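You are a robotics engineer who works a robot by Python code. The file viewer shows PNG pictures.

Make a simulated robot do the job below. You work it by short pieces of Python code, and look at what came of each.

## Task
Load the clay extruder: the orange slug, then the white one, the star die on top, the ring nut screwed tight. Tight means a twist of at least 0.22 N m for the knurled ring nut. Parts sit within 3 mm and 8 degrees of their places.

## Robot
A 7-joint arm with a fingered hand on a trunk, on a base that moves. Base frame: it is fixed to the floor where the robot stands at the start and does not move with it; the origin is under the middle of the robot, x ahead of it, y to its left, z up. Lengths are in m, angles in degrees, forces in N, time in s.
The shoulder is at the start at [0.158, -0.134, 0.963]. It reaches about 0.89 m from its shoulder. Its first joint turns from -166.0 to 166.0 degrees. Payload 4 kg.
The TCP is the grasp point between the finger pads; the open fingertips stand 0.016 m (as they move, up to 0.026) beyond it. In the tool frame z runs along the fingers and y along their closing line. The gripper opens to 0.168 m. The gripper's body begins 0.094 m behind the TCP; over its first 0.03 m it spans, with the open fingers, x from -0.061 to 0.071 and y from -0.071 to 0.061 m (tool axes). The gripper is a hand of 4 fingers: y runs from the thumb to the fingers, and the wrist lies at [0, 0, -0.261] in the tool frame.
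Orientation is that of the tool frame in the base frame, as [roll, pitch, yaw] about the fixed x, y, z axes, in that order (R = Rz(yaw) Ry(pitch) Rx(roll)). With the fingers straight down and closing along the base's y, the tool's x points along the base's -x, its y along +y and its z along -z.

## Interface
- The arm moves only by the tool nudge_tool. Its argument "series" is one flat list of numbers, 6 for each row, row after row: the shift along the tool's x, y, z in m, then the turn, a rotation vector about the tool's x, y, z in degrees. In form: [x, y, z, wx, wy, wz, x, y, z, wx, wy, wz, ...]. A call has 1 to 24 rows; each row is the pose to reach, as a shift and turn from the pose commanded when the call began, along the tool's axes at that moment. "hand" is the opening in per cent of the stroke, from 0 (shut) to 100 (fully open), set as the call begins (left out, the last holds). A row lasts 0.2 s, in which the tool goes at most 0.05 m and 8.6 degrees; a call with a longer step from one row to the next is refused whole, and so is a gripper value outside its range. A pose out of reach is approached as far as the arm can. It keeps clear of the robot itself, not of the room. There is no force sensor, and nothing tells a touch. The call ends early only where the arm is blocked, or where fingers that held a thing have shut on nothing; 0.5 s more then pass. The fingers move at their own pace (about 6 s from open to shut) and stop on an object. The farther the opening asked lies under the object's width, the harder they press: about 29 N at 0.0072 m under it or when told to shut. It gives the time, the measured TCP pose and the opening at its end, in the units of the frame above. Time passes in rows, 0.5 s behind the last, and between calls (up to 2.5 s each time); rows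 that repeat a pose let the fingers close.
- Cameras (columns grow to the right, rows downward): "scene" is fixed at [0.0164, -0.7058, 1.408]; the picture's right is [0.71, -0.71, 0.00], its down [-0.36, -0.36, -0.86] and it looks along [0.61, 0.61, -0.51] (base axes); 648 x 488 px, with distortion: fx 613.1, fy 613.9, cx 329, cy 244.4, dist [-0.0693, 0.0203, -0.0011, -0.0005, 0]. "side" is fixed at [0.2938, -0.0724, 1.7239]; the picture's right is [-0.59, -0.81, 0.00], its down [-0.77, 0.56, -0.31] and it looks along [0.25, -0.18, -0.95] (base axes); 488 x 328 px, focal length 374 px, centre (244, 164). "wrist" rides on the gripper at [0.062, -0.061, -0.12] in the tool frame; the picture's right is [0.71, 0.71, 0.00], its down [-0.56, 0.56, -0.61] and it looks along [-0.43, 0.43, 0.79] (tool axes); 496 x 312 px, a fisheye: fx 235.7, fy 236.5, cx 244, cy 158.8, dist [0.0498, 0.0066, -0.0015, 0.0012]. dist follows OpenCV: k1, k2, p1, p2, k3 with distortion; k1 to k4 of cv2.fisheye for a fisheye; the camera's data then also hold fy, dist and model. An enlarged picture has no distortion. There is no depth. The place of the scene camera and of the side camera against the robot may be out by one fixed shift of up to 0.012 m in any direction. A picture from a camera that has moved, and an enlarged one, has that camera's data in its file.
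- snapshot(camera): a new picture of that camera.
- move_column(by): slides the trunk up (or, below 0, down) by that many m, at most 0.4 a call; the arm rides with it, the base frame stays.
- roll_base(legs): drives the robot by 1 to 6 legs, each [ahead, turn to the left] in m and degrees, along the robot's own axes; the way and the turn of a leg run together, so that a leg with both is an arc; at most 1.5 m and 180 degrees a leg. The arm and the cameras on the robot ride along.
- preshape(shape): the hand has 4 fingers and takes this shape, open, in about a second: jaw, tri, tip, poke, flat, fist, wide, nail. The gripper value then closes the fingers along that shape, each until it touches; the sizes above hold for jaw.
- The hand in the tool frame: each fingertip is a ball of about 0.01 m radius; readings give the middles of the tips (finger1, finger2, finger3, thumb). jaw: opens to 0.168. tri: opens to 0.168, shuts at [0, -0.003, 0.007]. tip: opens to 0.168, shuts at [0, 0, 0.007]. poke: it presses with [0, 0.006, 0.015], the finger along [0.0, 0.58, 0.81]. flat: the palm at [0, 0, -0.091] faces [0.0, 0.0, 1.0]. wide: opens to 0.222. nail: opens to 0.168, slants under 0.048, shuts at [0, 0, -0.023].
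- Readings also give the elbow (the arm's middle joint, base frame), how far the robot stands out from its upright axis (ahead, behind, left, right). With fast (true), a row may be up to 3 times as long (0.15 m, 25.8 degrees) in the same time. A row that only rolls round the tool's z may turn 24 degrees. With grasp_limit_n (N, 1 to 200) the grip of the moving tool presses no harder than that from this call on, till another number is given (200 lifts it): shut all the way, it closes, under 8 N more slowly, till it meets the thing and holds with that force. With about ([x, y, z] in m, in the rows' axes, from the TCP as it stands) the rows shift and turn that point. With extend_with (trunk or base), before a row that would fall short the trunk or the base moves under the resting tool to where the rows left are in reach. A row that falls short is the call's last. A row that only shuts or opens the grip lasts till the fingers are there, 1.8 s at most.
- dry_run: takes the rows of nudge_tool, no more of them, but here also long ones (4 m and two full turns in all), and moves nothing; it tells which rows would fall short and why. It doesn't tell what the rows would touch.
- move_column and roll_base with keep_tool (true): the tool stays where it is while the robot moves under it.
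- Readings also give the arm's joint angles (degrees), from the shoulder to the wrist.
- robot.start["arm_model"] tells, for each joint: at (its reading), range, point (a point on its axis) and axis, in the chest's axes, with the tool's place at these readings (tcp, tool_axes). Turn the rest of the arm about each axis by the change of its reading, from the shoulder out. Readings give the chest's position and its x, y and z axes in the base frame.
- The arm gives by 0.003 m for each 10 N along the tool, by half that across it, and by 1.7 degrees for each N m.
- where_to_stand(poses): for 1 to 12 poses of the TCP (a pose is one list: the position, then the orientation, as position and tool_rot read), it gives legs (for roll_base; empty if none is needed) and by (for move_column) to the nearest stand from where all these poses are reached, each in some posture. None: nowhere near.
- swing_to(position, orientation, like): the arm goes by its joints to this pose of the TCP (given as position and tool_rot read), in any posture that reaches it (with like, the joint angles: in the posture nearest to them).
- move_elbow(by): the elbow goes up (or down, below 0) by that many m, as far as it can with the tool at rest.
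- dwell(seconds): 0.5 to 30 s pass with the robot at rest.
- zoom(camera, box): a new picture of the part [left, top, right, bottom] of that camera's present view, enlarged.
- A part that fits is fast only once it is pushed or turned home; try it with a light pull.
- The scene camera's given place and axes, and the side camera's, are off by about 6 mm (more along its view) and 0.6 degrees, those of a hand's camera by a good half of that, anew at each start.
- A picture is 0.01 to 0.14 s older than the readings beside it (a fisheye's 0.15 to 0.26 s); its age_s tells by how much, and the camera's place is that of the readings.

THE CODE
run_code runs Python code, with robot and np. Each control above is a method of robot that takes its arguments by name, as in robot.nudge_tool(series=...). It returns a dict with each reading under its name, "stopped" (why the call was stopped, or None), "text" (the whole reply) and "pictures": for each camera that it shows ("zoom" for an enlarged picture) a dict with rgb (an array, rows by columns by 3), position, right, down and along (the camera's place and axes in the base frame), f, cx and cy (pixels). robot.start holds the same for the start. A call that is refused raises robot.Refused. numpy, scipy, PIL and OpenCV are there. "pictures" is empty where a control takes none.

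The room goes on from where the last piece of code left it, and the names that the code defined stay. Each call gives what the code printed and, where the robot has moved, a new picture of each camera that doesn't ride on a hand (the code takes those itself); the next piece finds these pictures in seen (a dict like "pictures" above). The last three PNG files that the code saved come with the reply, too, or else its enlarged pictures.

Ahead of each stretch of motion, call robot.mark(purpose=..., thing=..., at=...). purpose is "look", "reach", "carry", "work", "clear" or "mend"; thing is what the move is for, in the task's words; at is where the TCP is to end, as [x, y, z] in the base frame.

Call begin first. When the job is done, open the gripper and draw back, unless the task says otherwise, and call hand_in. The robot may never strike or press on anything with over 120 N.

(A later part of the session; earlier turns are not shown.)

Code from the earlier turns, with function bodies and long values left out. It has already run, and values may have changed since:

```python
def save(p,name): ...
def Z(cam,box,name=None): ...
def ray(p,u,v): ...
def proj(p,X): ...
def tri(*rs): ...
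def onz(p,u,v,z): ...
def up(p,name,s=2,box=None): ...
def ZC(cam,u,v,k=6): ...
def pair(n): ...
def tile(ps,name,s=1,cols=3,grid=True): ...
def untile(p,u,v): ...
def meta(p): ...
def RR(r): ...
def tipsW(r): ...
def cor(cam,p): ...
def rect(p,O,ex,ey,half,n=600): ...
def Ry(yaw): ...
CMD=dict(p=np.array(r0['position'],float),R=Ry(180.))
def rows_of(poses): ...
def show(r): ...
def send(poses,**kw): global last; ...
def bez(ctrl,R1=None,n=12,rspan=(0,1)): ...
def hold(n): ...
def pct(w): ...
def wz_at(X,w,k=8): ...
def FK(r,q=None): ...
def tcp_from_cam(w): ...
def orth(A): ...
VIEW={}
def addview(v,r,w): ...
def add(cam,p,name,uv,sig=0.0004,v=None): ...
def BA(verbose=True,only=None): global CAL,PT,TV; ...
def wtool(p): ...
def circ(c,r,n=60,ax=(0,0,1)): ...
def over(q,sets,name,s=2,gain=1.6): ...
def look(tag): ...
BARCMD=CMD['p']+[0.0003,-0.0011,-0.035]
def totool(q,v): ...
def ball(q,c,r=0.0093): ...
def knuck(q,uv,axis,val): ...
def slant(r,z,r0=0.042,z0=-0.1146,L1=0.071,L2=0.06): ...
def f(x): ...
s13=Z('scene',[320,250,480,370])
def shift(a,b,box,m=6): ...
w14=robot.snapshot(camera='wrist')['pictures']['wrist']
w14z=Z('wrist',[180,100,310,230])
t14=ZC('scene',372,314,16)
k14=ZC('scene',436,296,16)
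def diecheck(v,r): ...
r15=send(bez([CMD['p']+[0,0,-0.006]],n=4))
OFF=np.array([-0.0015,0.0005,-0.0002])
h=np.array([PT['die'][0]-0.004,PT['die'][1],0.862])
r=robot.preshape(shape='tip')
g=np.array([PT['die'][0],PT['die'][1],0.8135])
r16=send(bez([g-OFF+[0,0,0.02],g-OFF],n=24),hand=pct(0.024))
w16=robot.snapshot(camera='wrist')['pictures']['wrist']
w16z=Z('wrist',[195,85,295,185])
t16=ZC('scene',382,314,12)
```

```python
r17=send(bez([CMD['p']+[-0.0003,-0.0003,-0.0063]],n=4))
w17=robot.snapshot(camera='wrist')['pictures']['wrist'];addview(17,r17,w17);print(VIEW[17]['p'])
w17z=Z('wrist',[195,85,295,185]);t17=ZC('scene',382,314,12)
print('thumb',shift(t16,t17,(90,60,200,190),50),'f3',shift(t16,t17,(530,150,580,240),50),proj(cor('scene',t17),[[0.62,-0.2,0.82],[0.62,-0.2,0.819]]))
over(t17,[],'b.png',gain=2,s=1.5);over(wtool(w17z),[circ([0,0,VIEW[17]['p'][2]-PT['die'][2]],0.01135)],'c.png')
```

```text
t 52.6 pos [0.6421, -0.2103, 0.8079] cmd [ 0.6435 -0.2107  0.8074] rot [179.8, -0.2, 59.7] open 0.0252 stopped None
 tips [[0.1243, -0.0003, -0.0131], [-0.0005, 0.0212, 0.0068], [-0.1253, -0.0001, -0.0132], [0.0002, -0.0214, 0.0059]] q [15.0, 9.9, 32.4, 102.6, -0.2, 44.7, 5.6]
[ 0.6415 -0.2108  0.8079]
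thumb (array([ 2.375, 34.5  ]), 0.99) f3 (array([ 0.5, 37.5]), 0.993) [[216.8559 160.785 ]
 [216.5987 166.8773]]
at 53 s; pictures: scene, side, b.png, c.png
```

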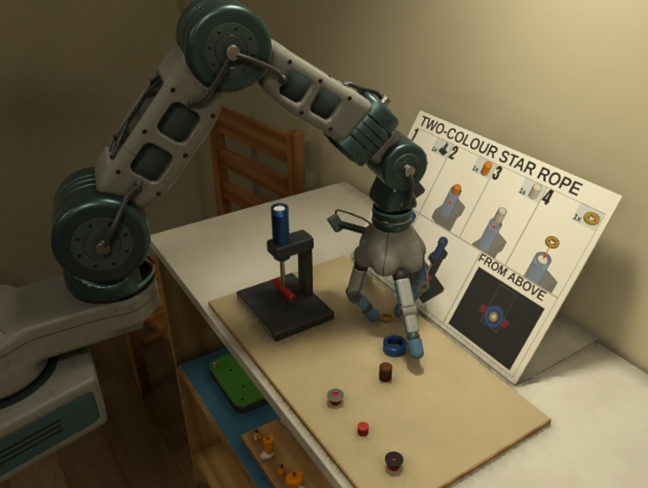

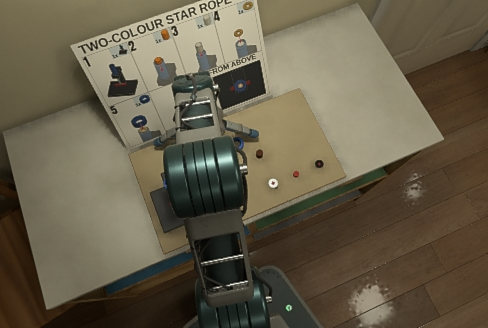

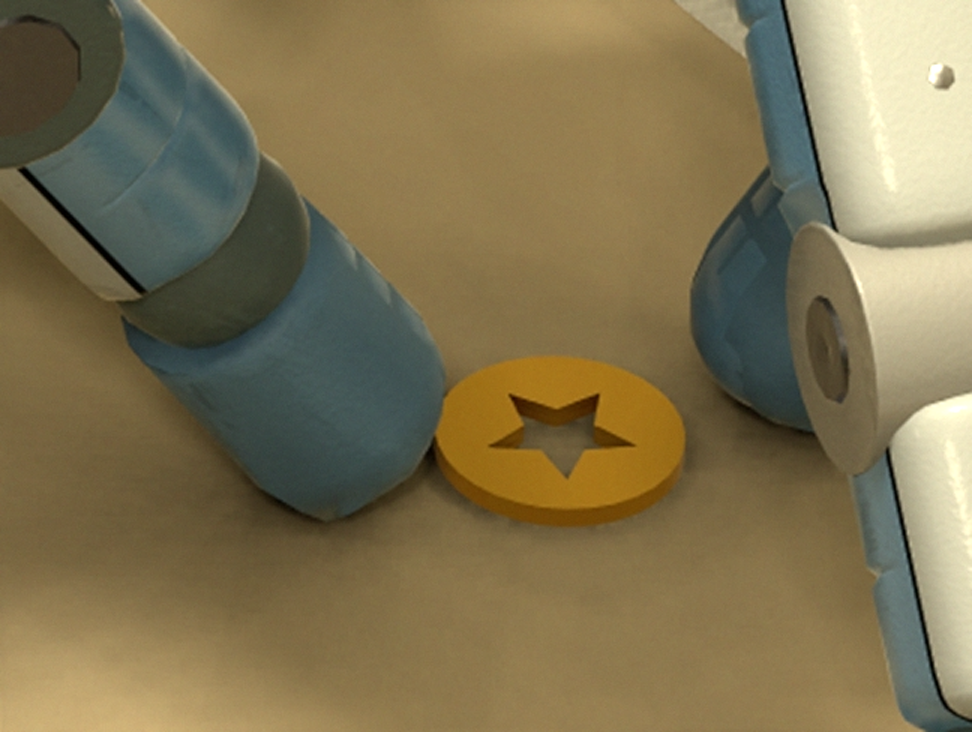

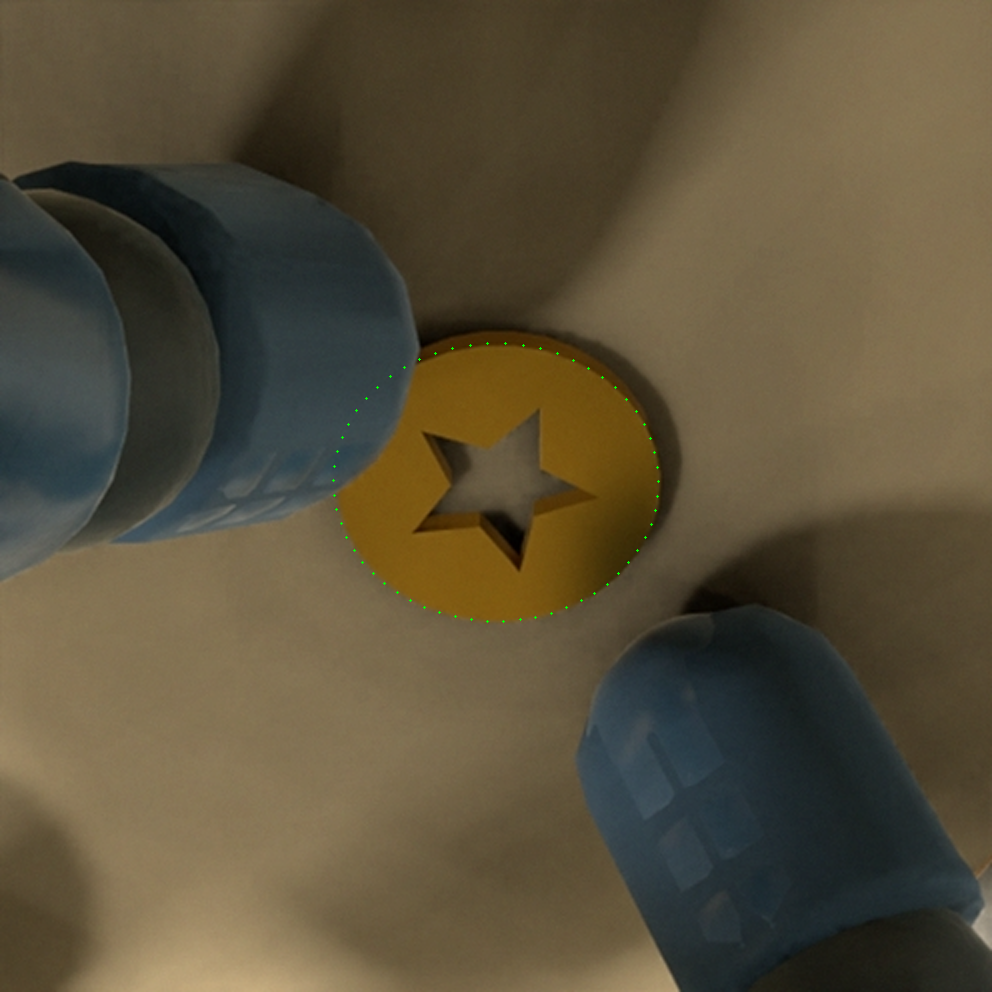

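```python
r18=send(hold(1),hand=0,grasp_limit_n=5)
w18z=Z('wrist',[195,85,295,185]);t18=ZC('scene',382,314,12)
print('f3',shift(t16,t18,(530,150,580,240),50))
over(t18,[],'b.png',gain=2,s=1.5);over(wtool(w18z),[circ([0,0,VIEW[17]['p'][2]-PT['die'][2]],0.01135)],'c.png')
```

```text
t 54.5 pos [0.6417, -0.2103, 0.8081] cmd [ 0.6435 -0.2107  0.8074] rot [179.8, -0.2, 59.7] open 0.0034 stopped None
 tips [[0.113, 0.0003, -0.0044], [0.0003, 0.0098, 0.007], [-0.1145, -0.0001, -0.0049], [0.0, -0.0125, 0.0062]] q [15.1, 9.9, 32.4, 102.7, -0.2, 44.7, 5.5]
f3 (array([-5.   , 40.625]), 0.987)
at 55 s; pictures: scene, side, b.png, c.png
```

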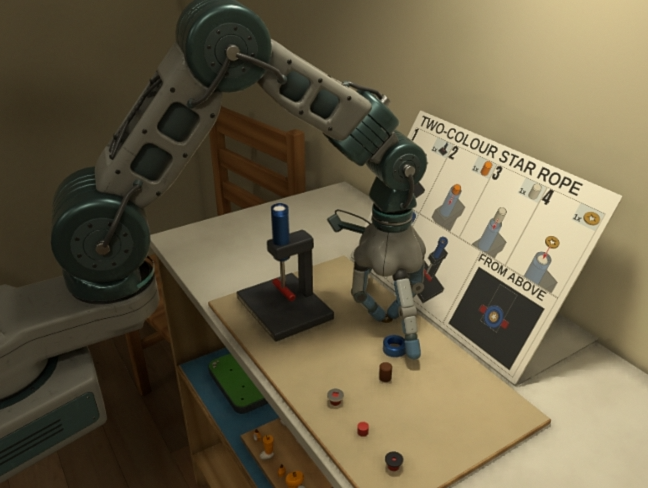

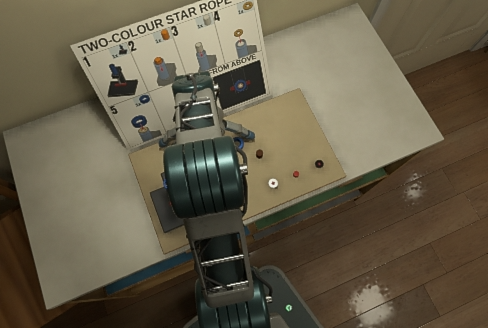

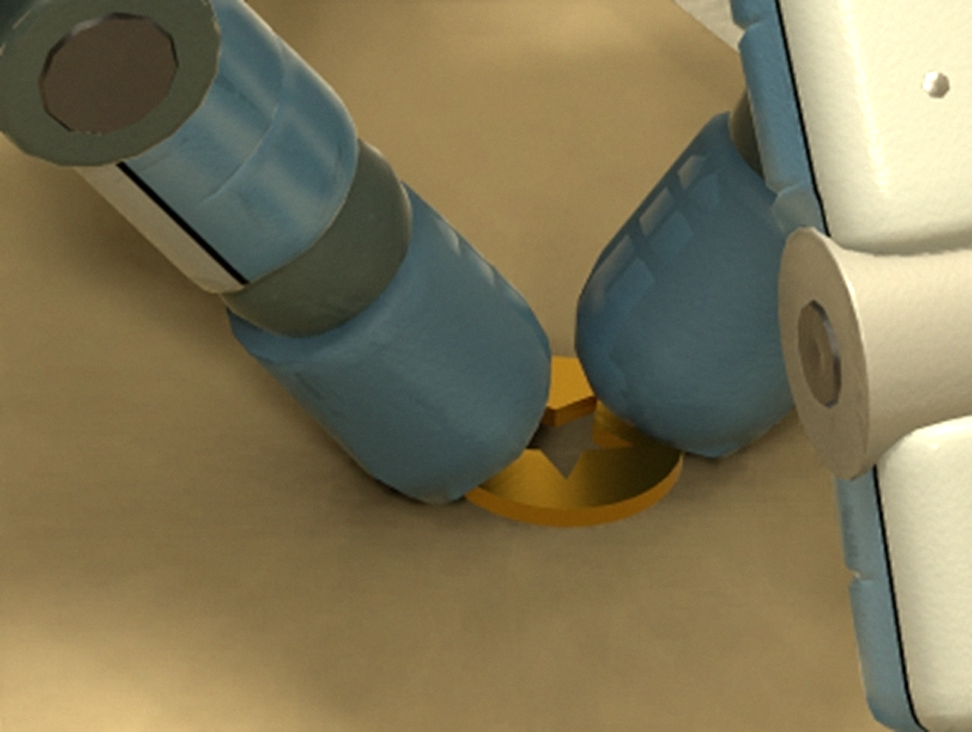

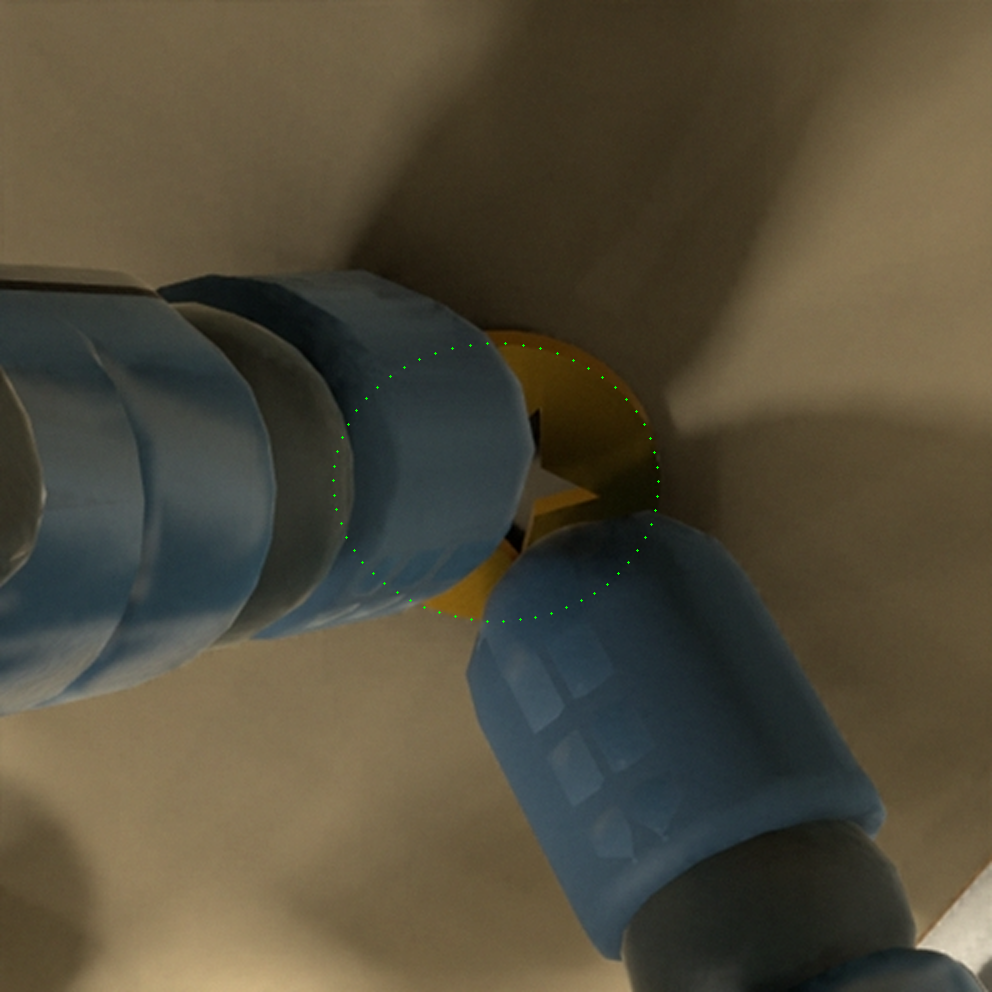

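```python
robot.mark(purpose='carry',thing='star die',at=[float(x) for x in PT['bar']+[0,0,0.019]])
r19=send(bez([CMD['p']+[0,0,0.009]],n=4))
w19z=Z('wrist',[195,85,295,185]);t19=ZC('scene',382,314,12)
over(t19,[],'b.png',gain=2,s=1.5);over(wtool(w19z),[circ([0,0,VIEW[17]['p'][2]-PT['die'][2]],0.01135)],'c.png')
```

```text
t 55.7 pos [0.6422, -0.2102, 0.8165] cmd [ 0.6435 -0.2107  0.8164] rot [179.8, -0.2, 59.7] open 0.0034 stopped None
 tips [[0.1013, -0.0003, 0.0029], [-0.0002, 0.0117, 0.0069], [-0.1033, -0.0006, 0.0014], [-0.0004, -0.0107, 0.0057]] q [15.1, 9.9, 31.1, 102.7, -0.3, 46.0, 5.5]
at 56 s; pictures: scene, side, b.png, c.png
```

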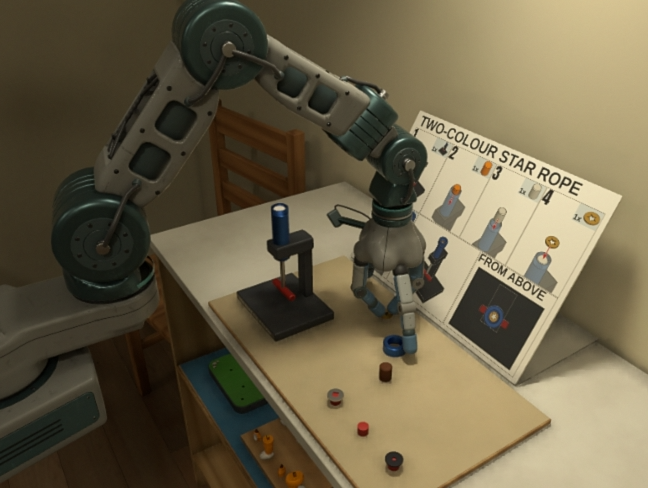

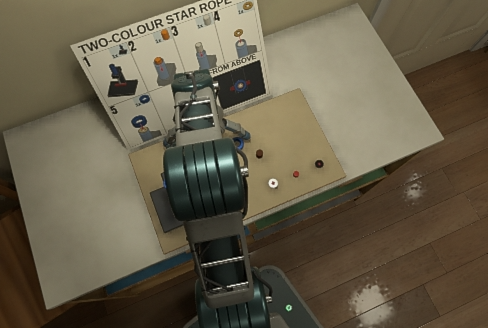

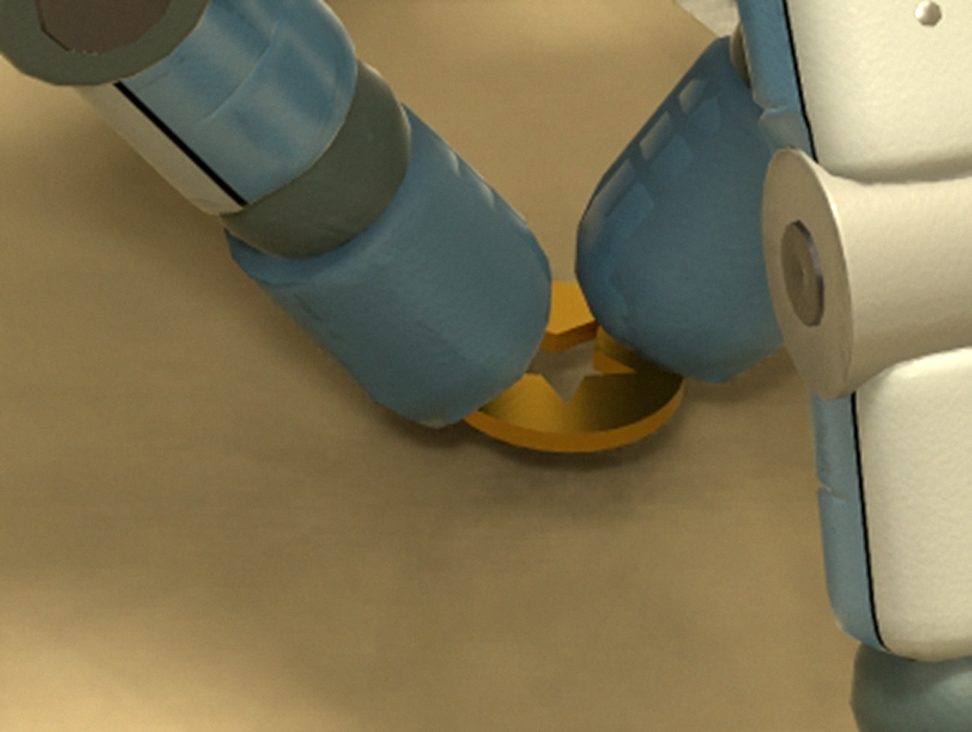

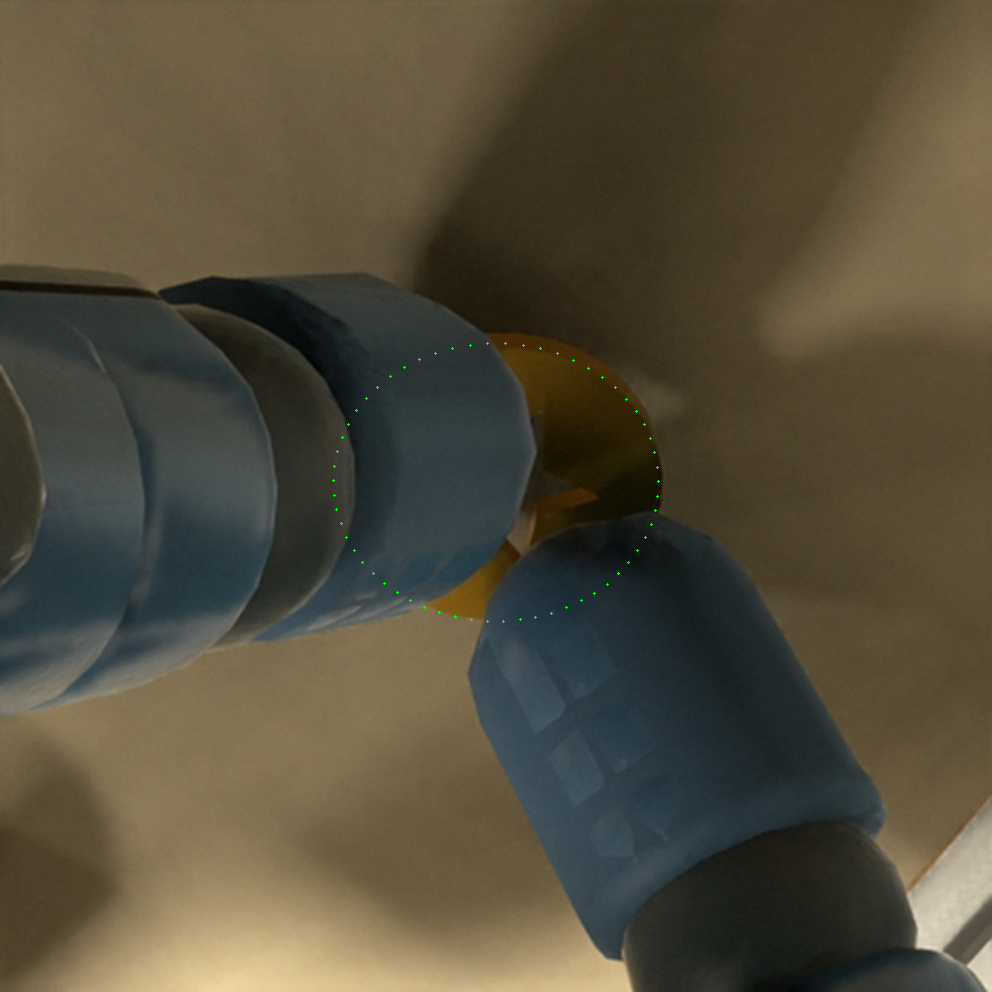

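```python
h=np.array([0.5457,-0.0731,BARCMD[2]+0.0184+0.005])
c=CMD['p']
path=bez([[c[0],c[1],1.0],[c[0],c[1],1.09],[0.57,-0.11,1.08],[h[0],h[1],1.08],h],Ry(92),n=22,rspan=(0.35,0.9))
r20=send(path)
w20=robot.snapshot(camera='wrist')['pictures']['wrist'];addview(20,r20,w20)
w20z=Z('wrist',[195,85,295,185]);s20=ZC('scene',280,203,12)
over(wtool(w20z),[circ([0,0,VIEW[17]['p'][2]-PT['die'][2]],0.01135)],'a.png',gain=2.2);over(s20,[],'b.png',gain=2);up(w20,'c.png',2)
```

```text
t 60.4 pos [0.5433, -0.0718, 1.0029] cmd [ 0.5457 -0.0731  1.0026] rot [179.7, 0.2, 91.7] open 0.0034 stopped None
 tips [[0.1013, -0.0003, 0.0029], [-0.0002, 0.0117, 0.0069], [-0.1033, -0.0006, 0.0014], [-0.0004, -0.0107, 0.0057]] q [9.0, 0.8, -12.4, 118.6, 0.5, 73.7, -11.9]
at 60 s; pictures: scene, side, a.png, b.png, c.png
```

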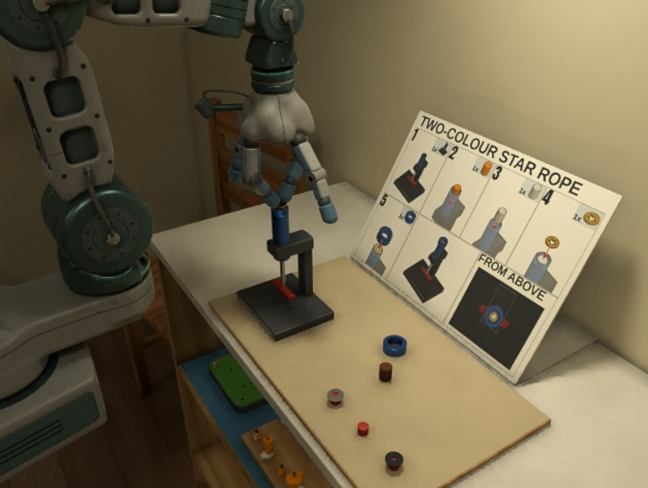

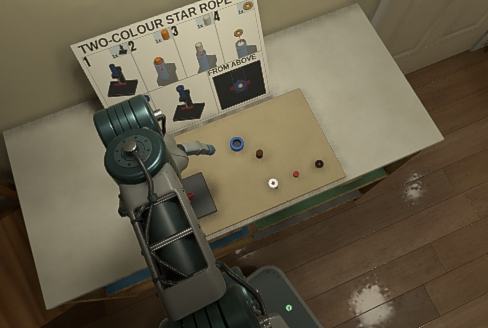

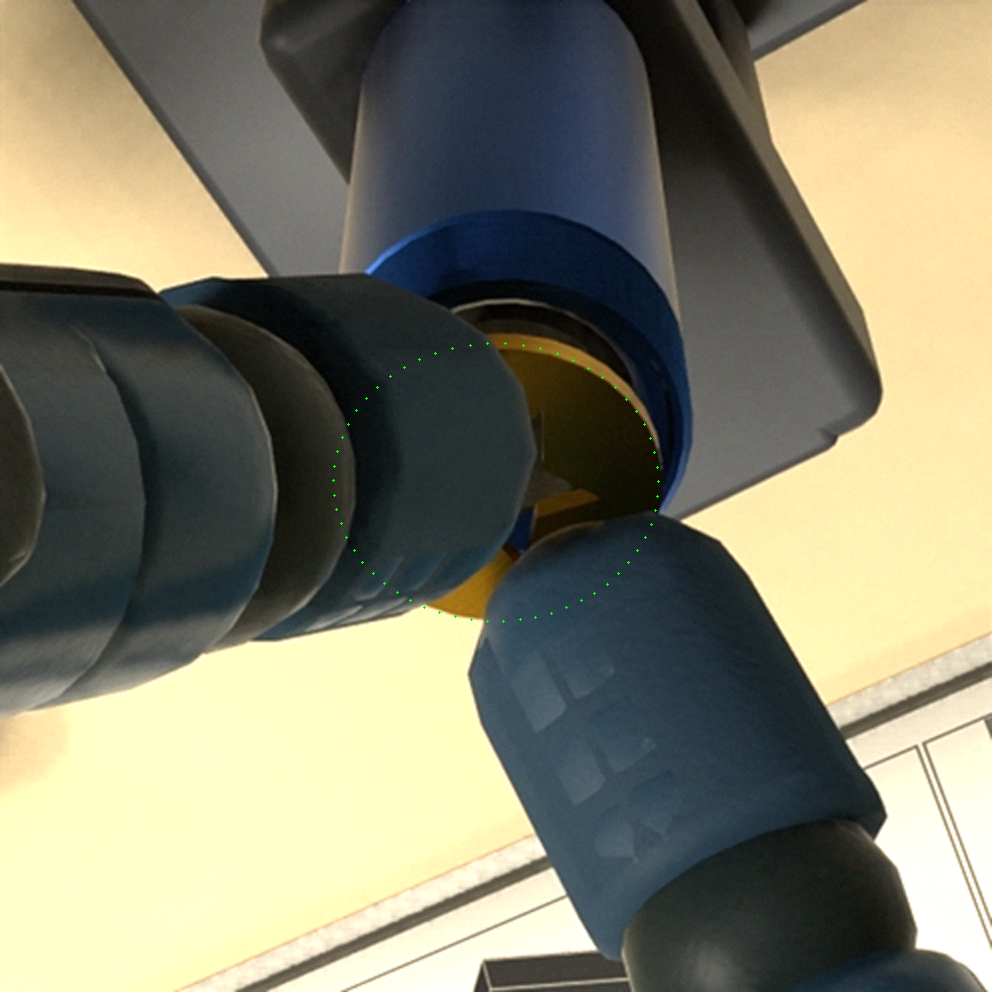

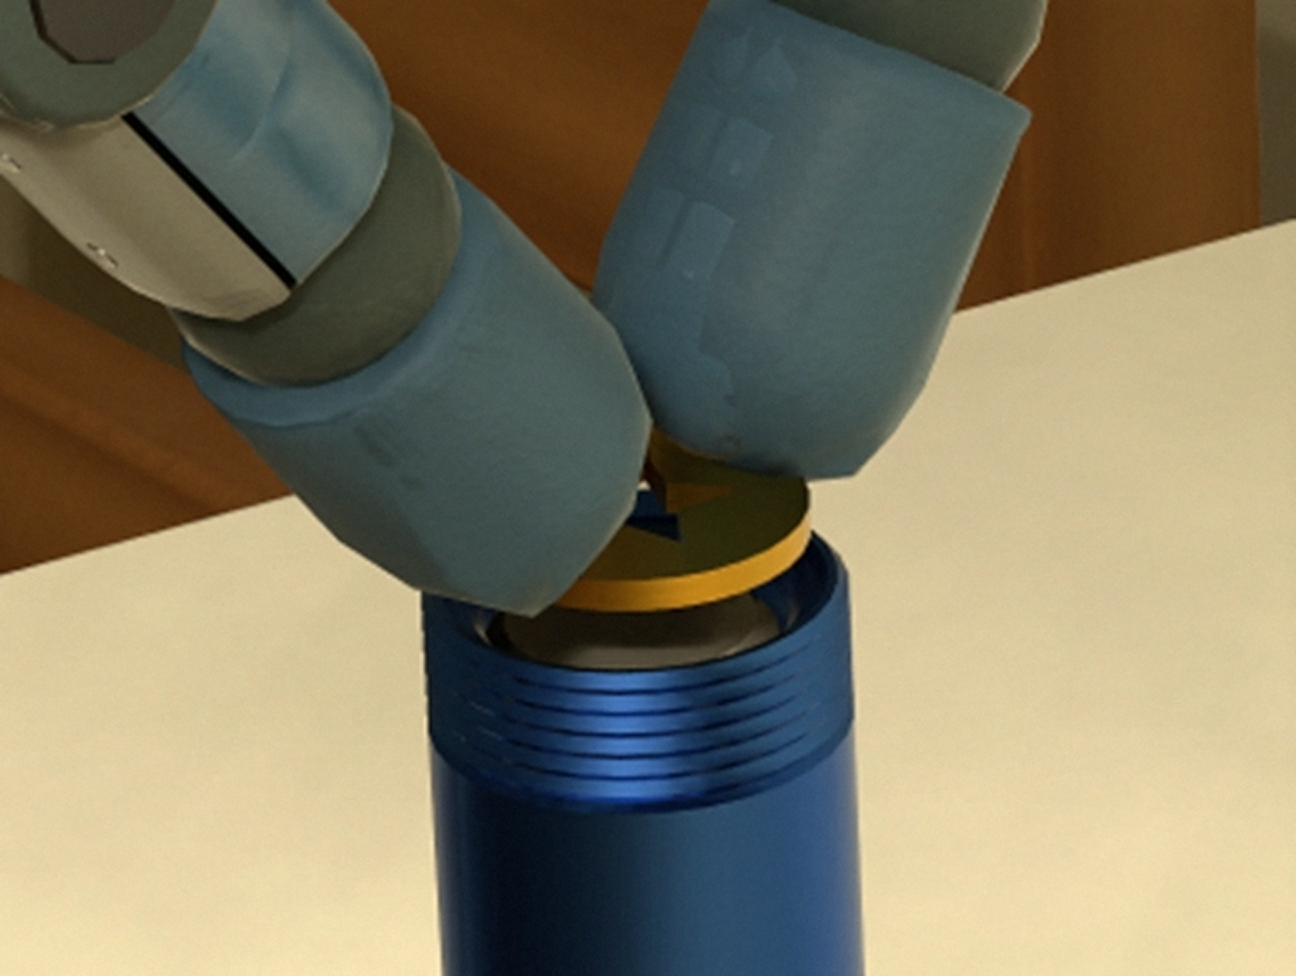

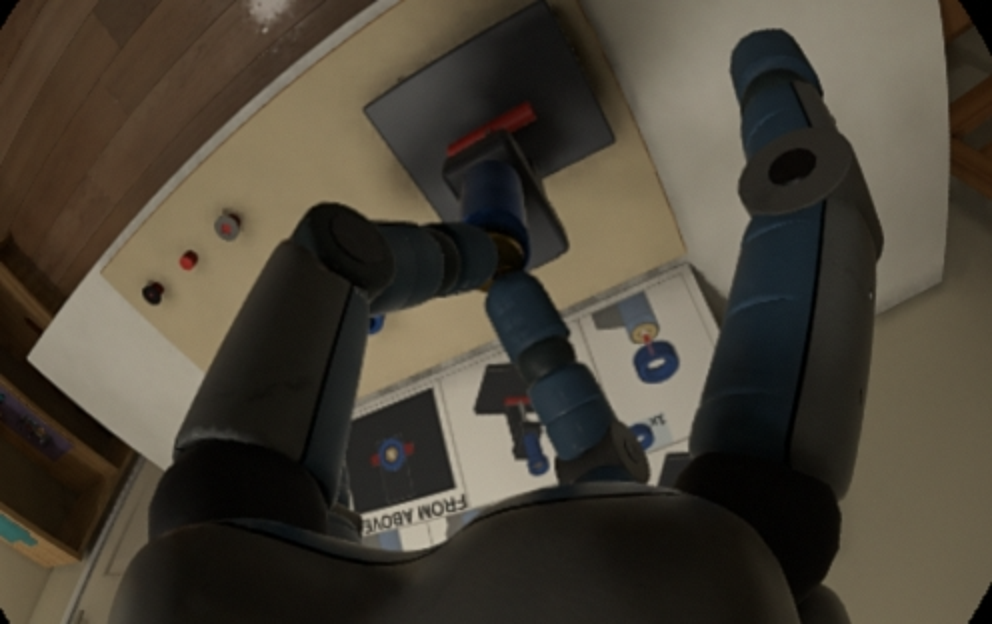

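```python
qs=cor('scene',s20);B=PT['bar']
over(qs,[circ(B,0.0134),circ(B+[-0.0004,-0.0004,0.0045],0.0113),circ(B+[-0.0004,-0.0004,0.0068],0.0113)],'a.png',gain=3)
```

```text
at 60 s; pictures: a.png
```

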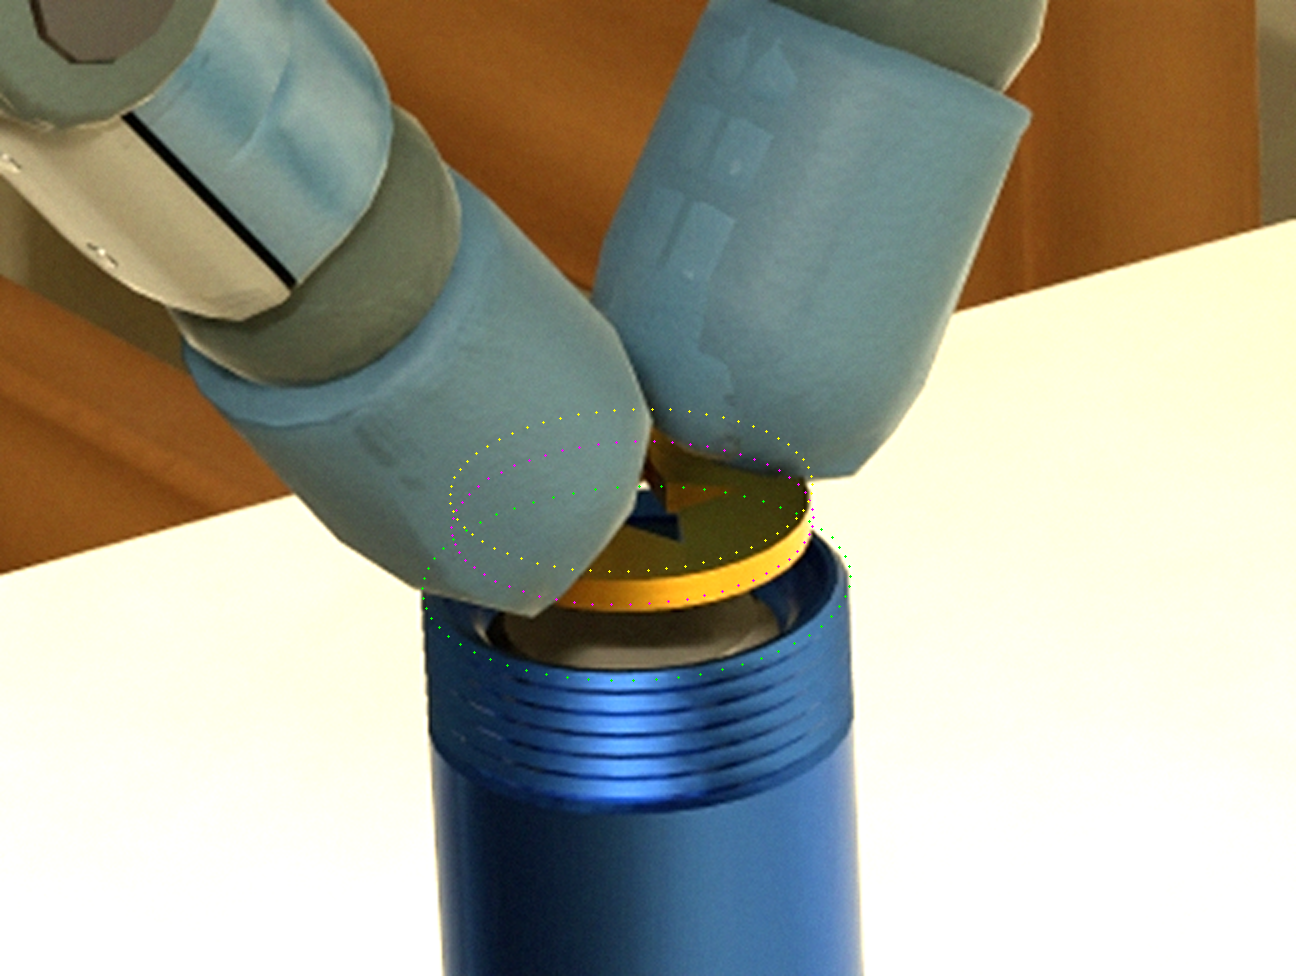

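```python
t=CMD['p']+[0.00045,0.0004,-0.0039]
r21=send(bez([t+[0,0,0.003],t],n=4))
w21z=Z('wrist',[195,85,295,185]);s21=ZC('scene',280,203,12)
over(wtool(w21z),[],'a.png',gain=2.5);over(cor('scene',s21),[circ(B,0.0113),circ(B+[0,0,0.0023],0.0113)],'b.png',gain=2.5)
```

```text
t 61.4 pos [0.5455, -0.0713, 0.9981] cmd [ 0.5461 -0.0727  0.9987] rot [179.7, 0.2, 91.7] open 0.0034 stopped None
 tips [[0.1013, -0.0003, 0.0029], [-0.0002, 0.0117, 0.0069], [-0.1033, -0.0006, 0.0014], [-0.0004, -0.0107, 0.0057]] q [8.9, 0.8, -12.2, 119.0, 0.4, 73.0, -11.8]
at 61 s; pictures: scene, side, a.png, b.png
```

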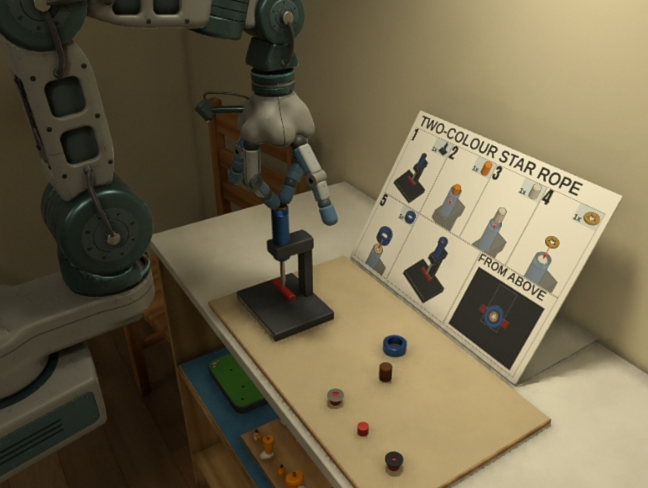

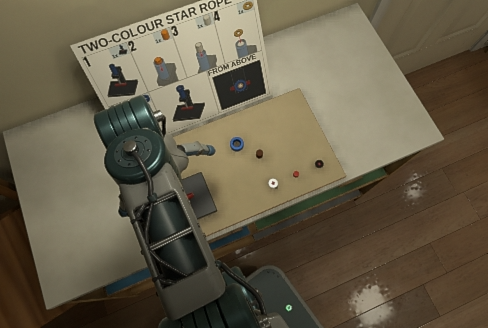

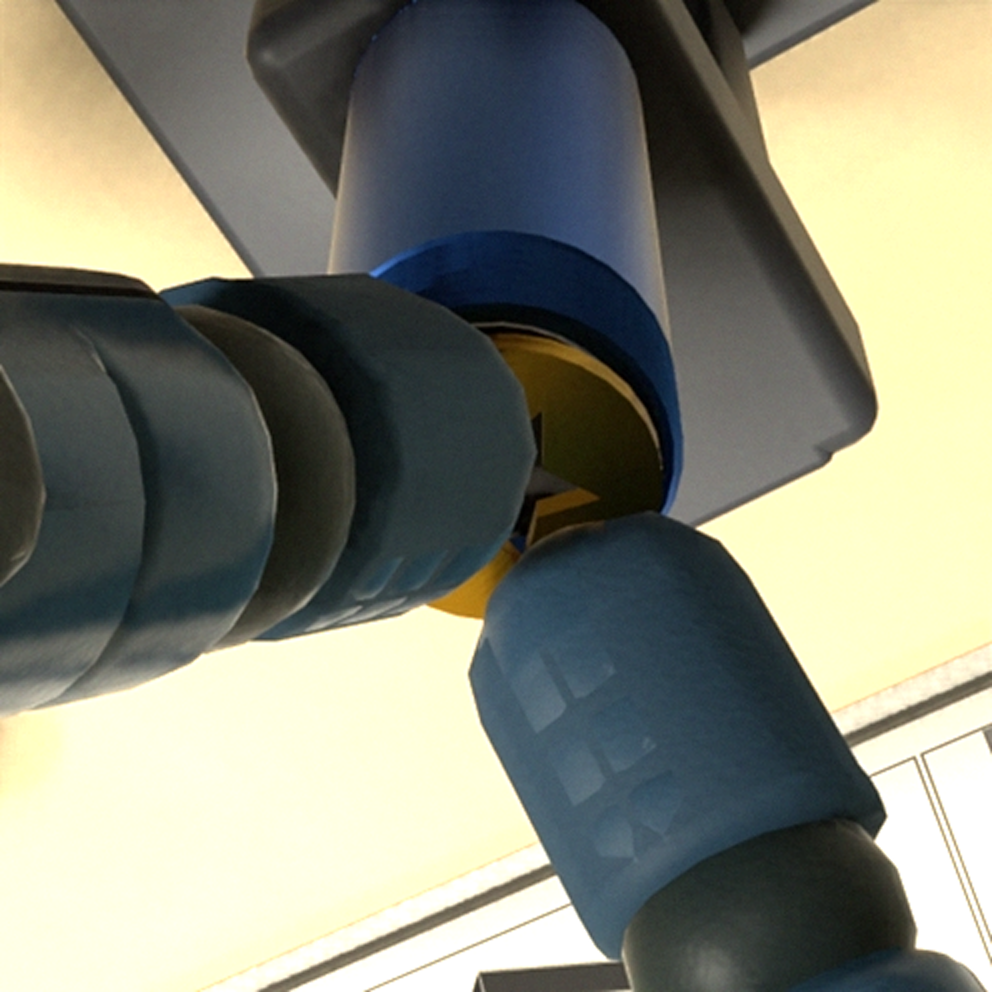

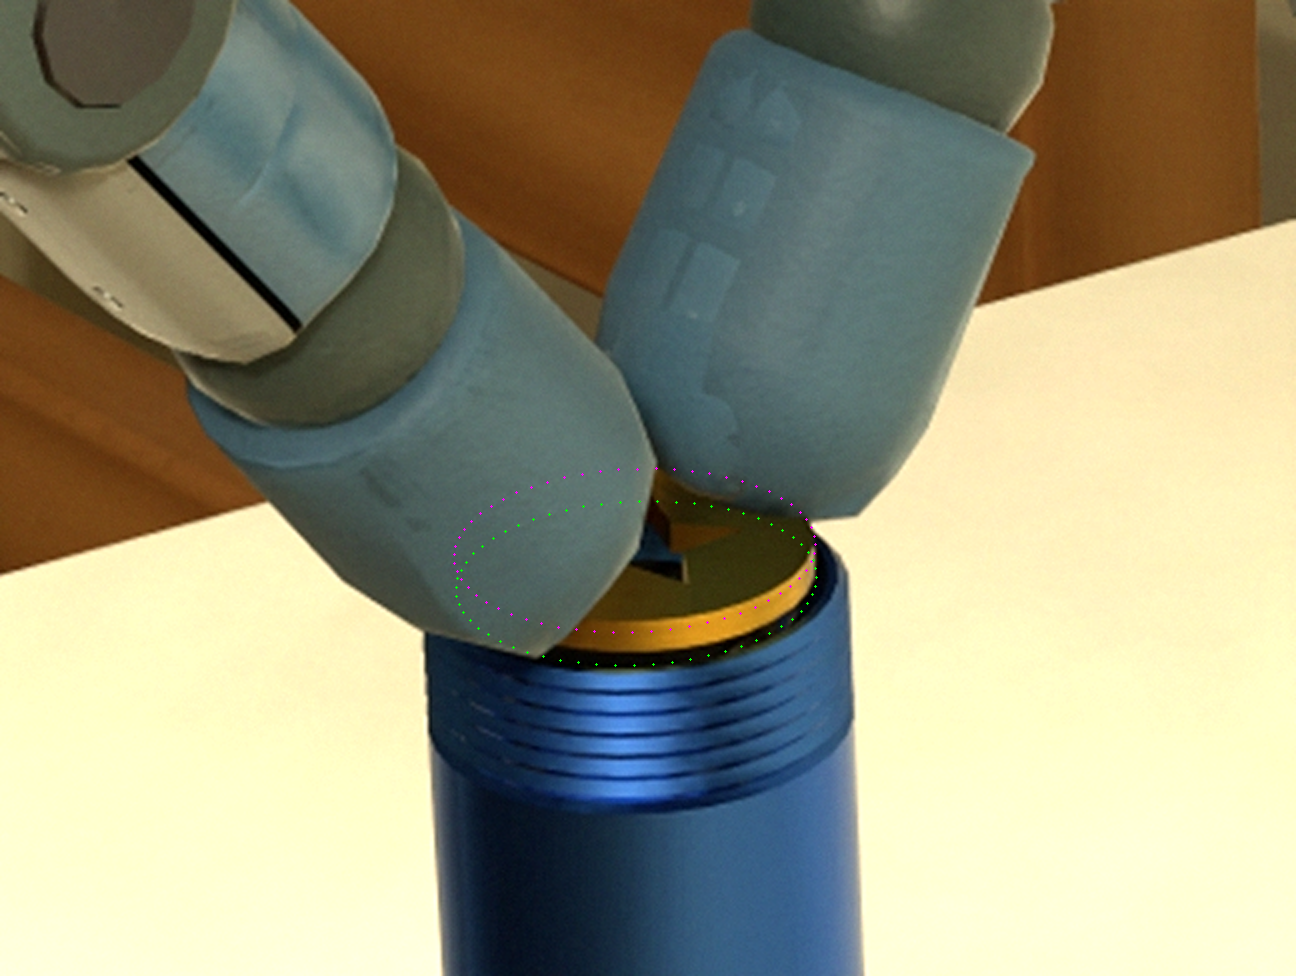

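```python
r=send(bez([CMD['p']+[-0.0001,-0.0001,-0.0006]],n=1))
s22a=ZC('scene',280,203,12)
robot.mark(purpose='clear',thing='star die',at=[float(x) for x in PT['bar']+[0,0,0.0185]])
r22=send(hold(1),hand=pct(0.022))
w22z=Z('wrist',[195,85,295,185]);s22=ZC('scene',280,203,12)
over(wtool(w22z),[],'a.png',gain=2.5);over(cor('scene',s22),[circ(B+[0,0,0.001],0.0113)],'b.png',gain=2.5)
```

```text
t 61.7 pos [0.5456, -0.0712, 0.9978] cmd [ 0.546  -0.0728  0.9981] rot [179.7, 0.2, 91.7] open 0.0034 stopped None
 tips [[0.1013, -0.0003, 0.0029], [-0.0002, 0.0117, 0.0069], [-0.1033, -0.0006, 0.0014], [-0.0004, -0.0107, 0.0057]] q [8.9, 0.8, -12.2, 119.0, 0.4, 73.0, -11.8]
t 62.7 pos [0.5445, -0.0719, 0.9976] cmd [ 0.546  -0.0728  0.9981] rot [179.7, 0.2, 91.7] open 0.0234 stopped None
 tips [[0.1245, 0.0002, -0.0135], [0.0001, 0.02, 0.0063], [-0.1245, -0.001, -0.0117], [0.0002, -0.0212, 0.0057]] q [8.9, 0.8, -12.1, 119.0, 0.4, 72.9, -11.8]
at 63 s; pictures: scene, side, a.png, b.png
```

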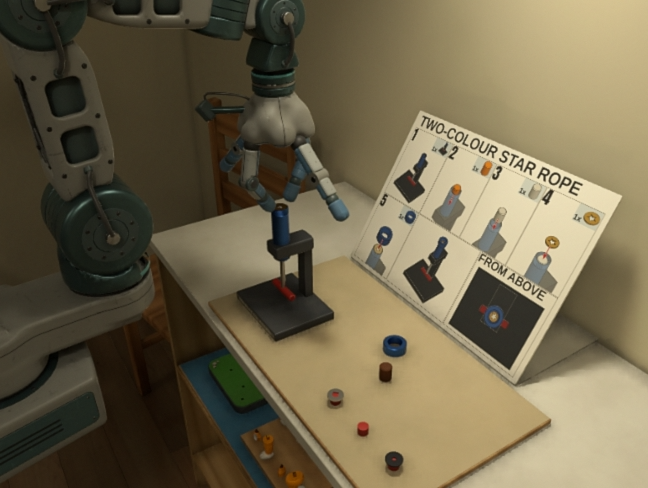

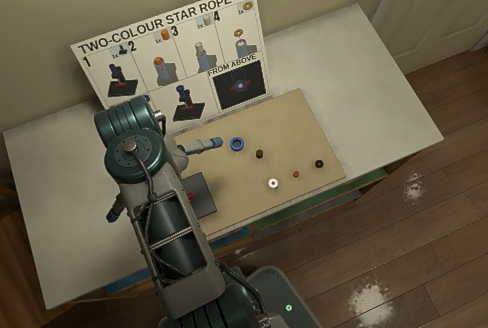

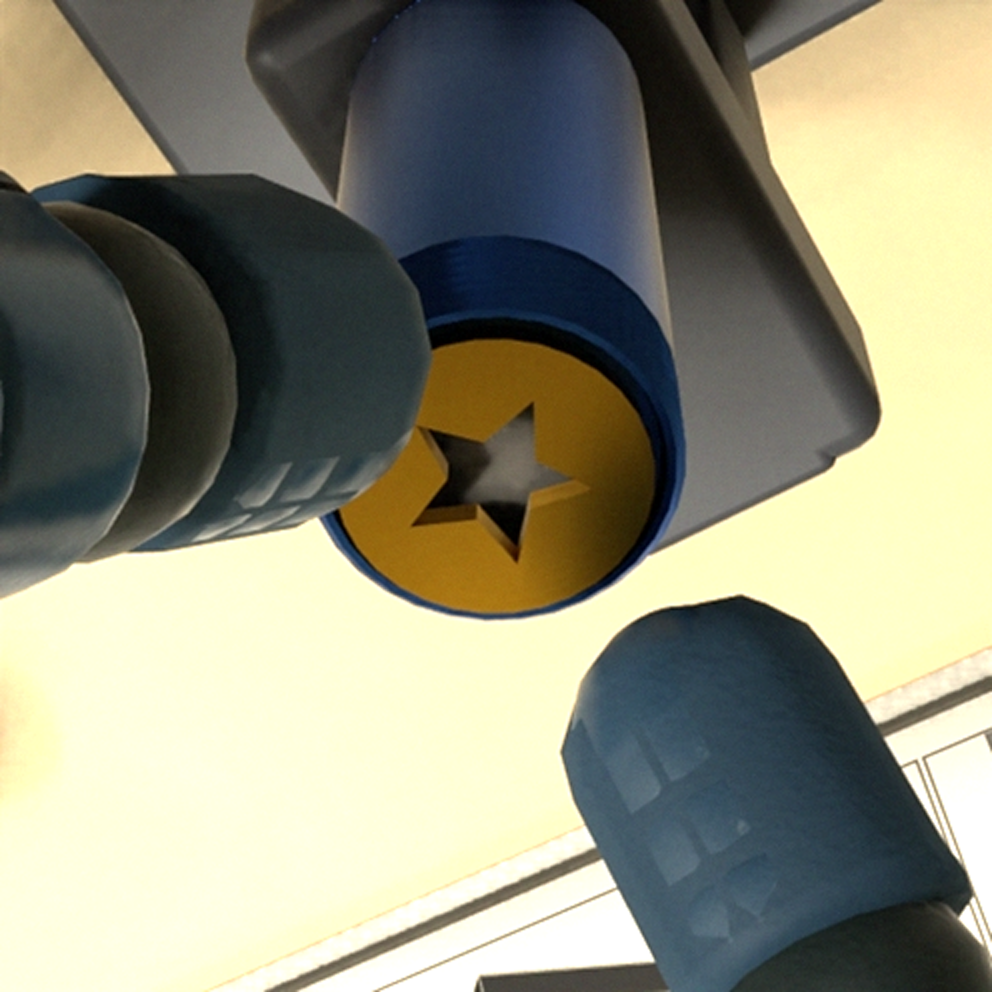

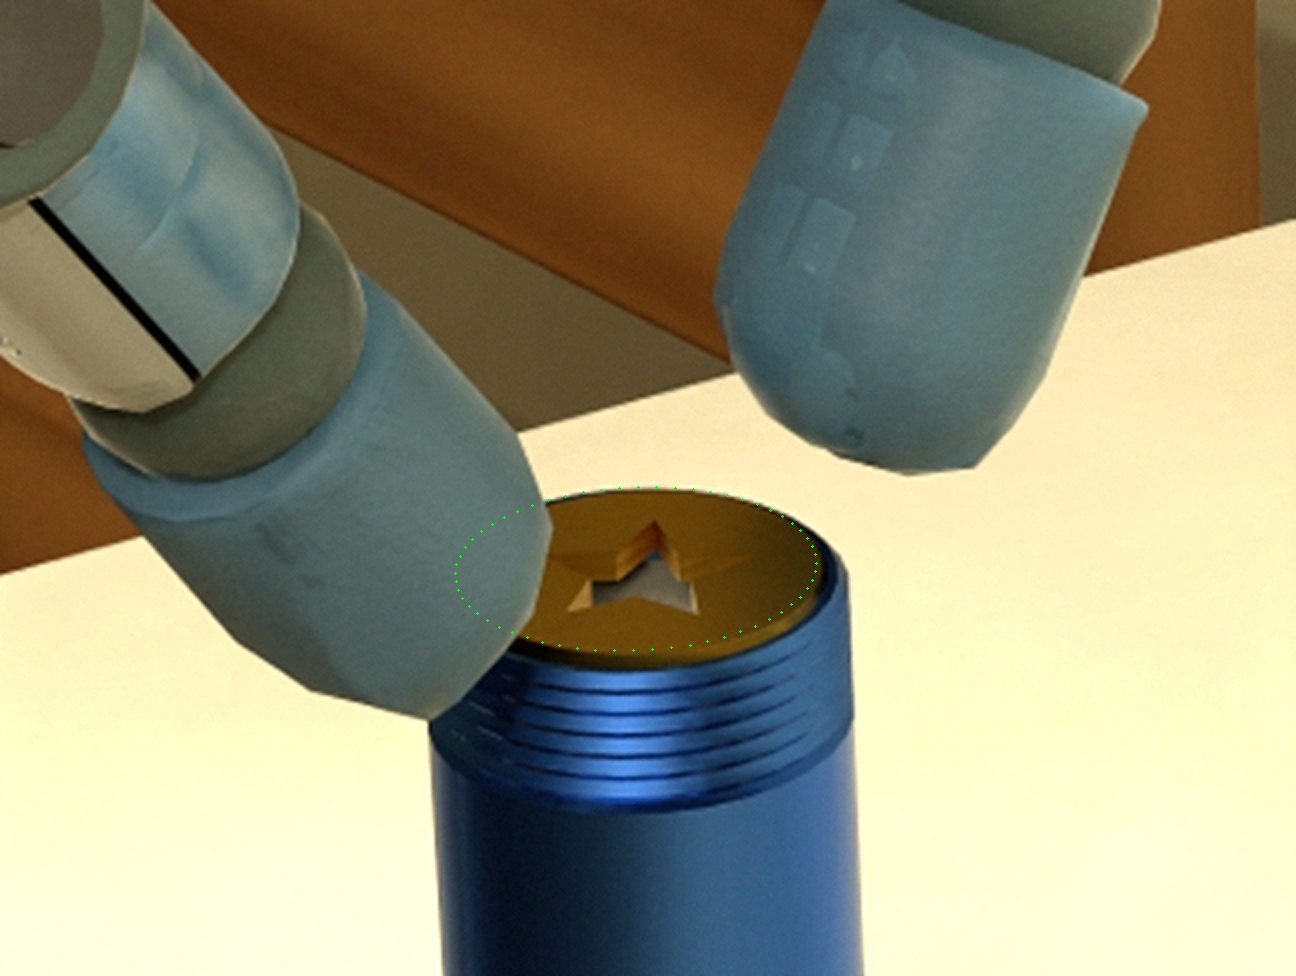

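```python
g=np.array([PT['nut'][0],PT['nut'][1],0.809])
robot.mark(purpose='reach',thing='ring nut',at=[float(x) for x in g])
r=robot.preshape(shape='jaw');show(r)
OFF=np.array([-0.0017,0.0005,-0.0002])
h=g+[0,0,0.022]-OFF
path=bez([CMD['p']+[0,0,0.11],[0.555,-0.17,1.09],[h[0],h[1],1.08],[h[0],h[1],0.98],h],Ry(168),n=24,rspan=(0.15,0.85))
print(np.array([p for p,_ in path])[::2])
print(robot.dry_run(series=rows_of(path))['text'])
r23=send(path,hand=pct(0.050),grasp_limit_n=10)
w23=robot.snapshot(camera='wrist')['pictures']['wrist'];addview(23,r23,w23);print(VIEW[23]['p'])
w23z=Z('wrist',[185,70,305,190]);t23=ZC('scene',394,335,8)
over(wtool(w23z),[circ([0,0,0.831-PT['nut'][2]],0.0115)],'a.png');over(t23,[],'b.png',s=1.5)
```

```text
t 63.6 pos [0.5445, -0.072, 0.9976] cmd [ 0.546  -0.0728  0.9981] rot [179.7, 0.2, 91.7] open 0.1671 stopped None
 tips [[0.0944, -0.0001, 0.0058], [0.0005, 0.0922, 0.0067], [-0.0953, -0.0002, 0.0059], [0.0006, -0.0918, 0.0069]] q [8.9, 0.8, -12.1, 119.0, 0.4, 72.9, -11.8]
[[ 0.5461 -0.0728  1.0003]
 [ 0.5462 -0.0741  1.0167]
 [ 0.5474 -0.0836  1.0452]
 [ 0.5524 -0.1139  1.0708]
 [ 0.5621 -0.1605  1.0756]
 [ 0.5742 -0.2083  1.0574]
 [ 0.5845 -0.2437  1.0181]
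 [ 0.5902 -0.2614  0.9688]
 [ 0.5924 -0.2678  0.9209]
 [ 0.5931 -0.2695  0.8801]
 [ 0.5932 -0.2698  0.85  ]
 [ 0.5932 -0.2698  0.8334]]
every row is in reach
fingertips at the last pose, as now bent (base frame): [[0.5, -0.25, 0.825], [0.611, -0.179, 0.824], [0.684, -0.289, 0.825], [0.572, -0.359, 0.824]]
t 68.9 pos [0.5903, -0.2688, 0.8312] cmd [ 0.5932 -0.2698  0.8312] rot [-180.0, 0.0, 167.9] open 0.049 stopped None
 tips [[0.0344, -0.0003, 0.0069], [0.0005, 0.0344, 0.0071], [-0.0353, 0.0002, 0.0075], [-0.0002, -0.0346, 0.0059]] q [37.6, -11.3, 26.2, 107.5, 0.0, 46.5, -104.2]
[ 0.5898 -0.2695  0.8306]
at 69 s; pictures: scene, side, a.png, b.png
```

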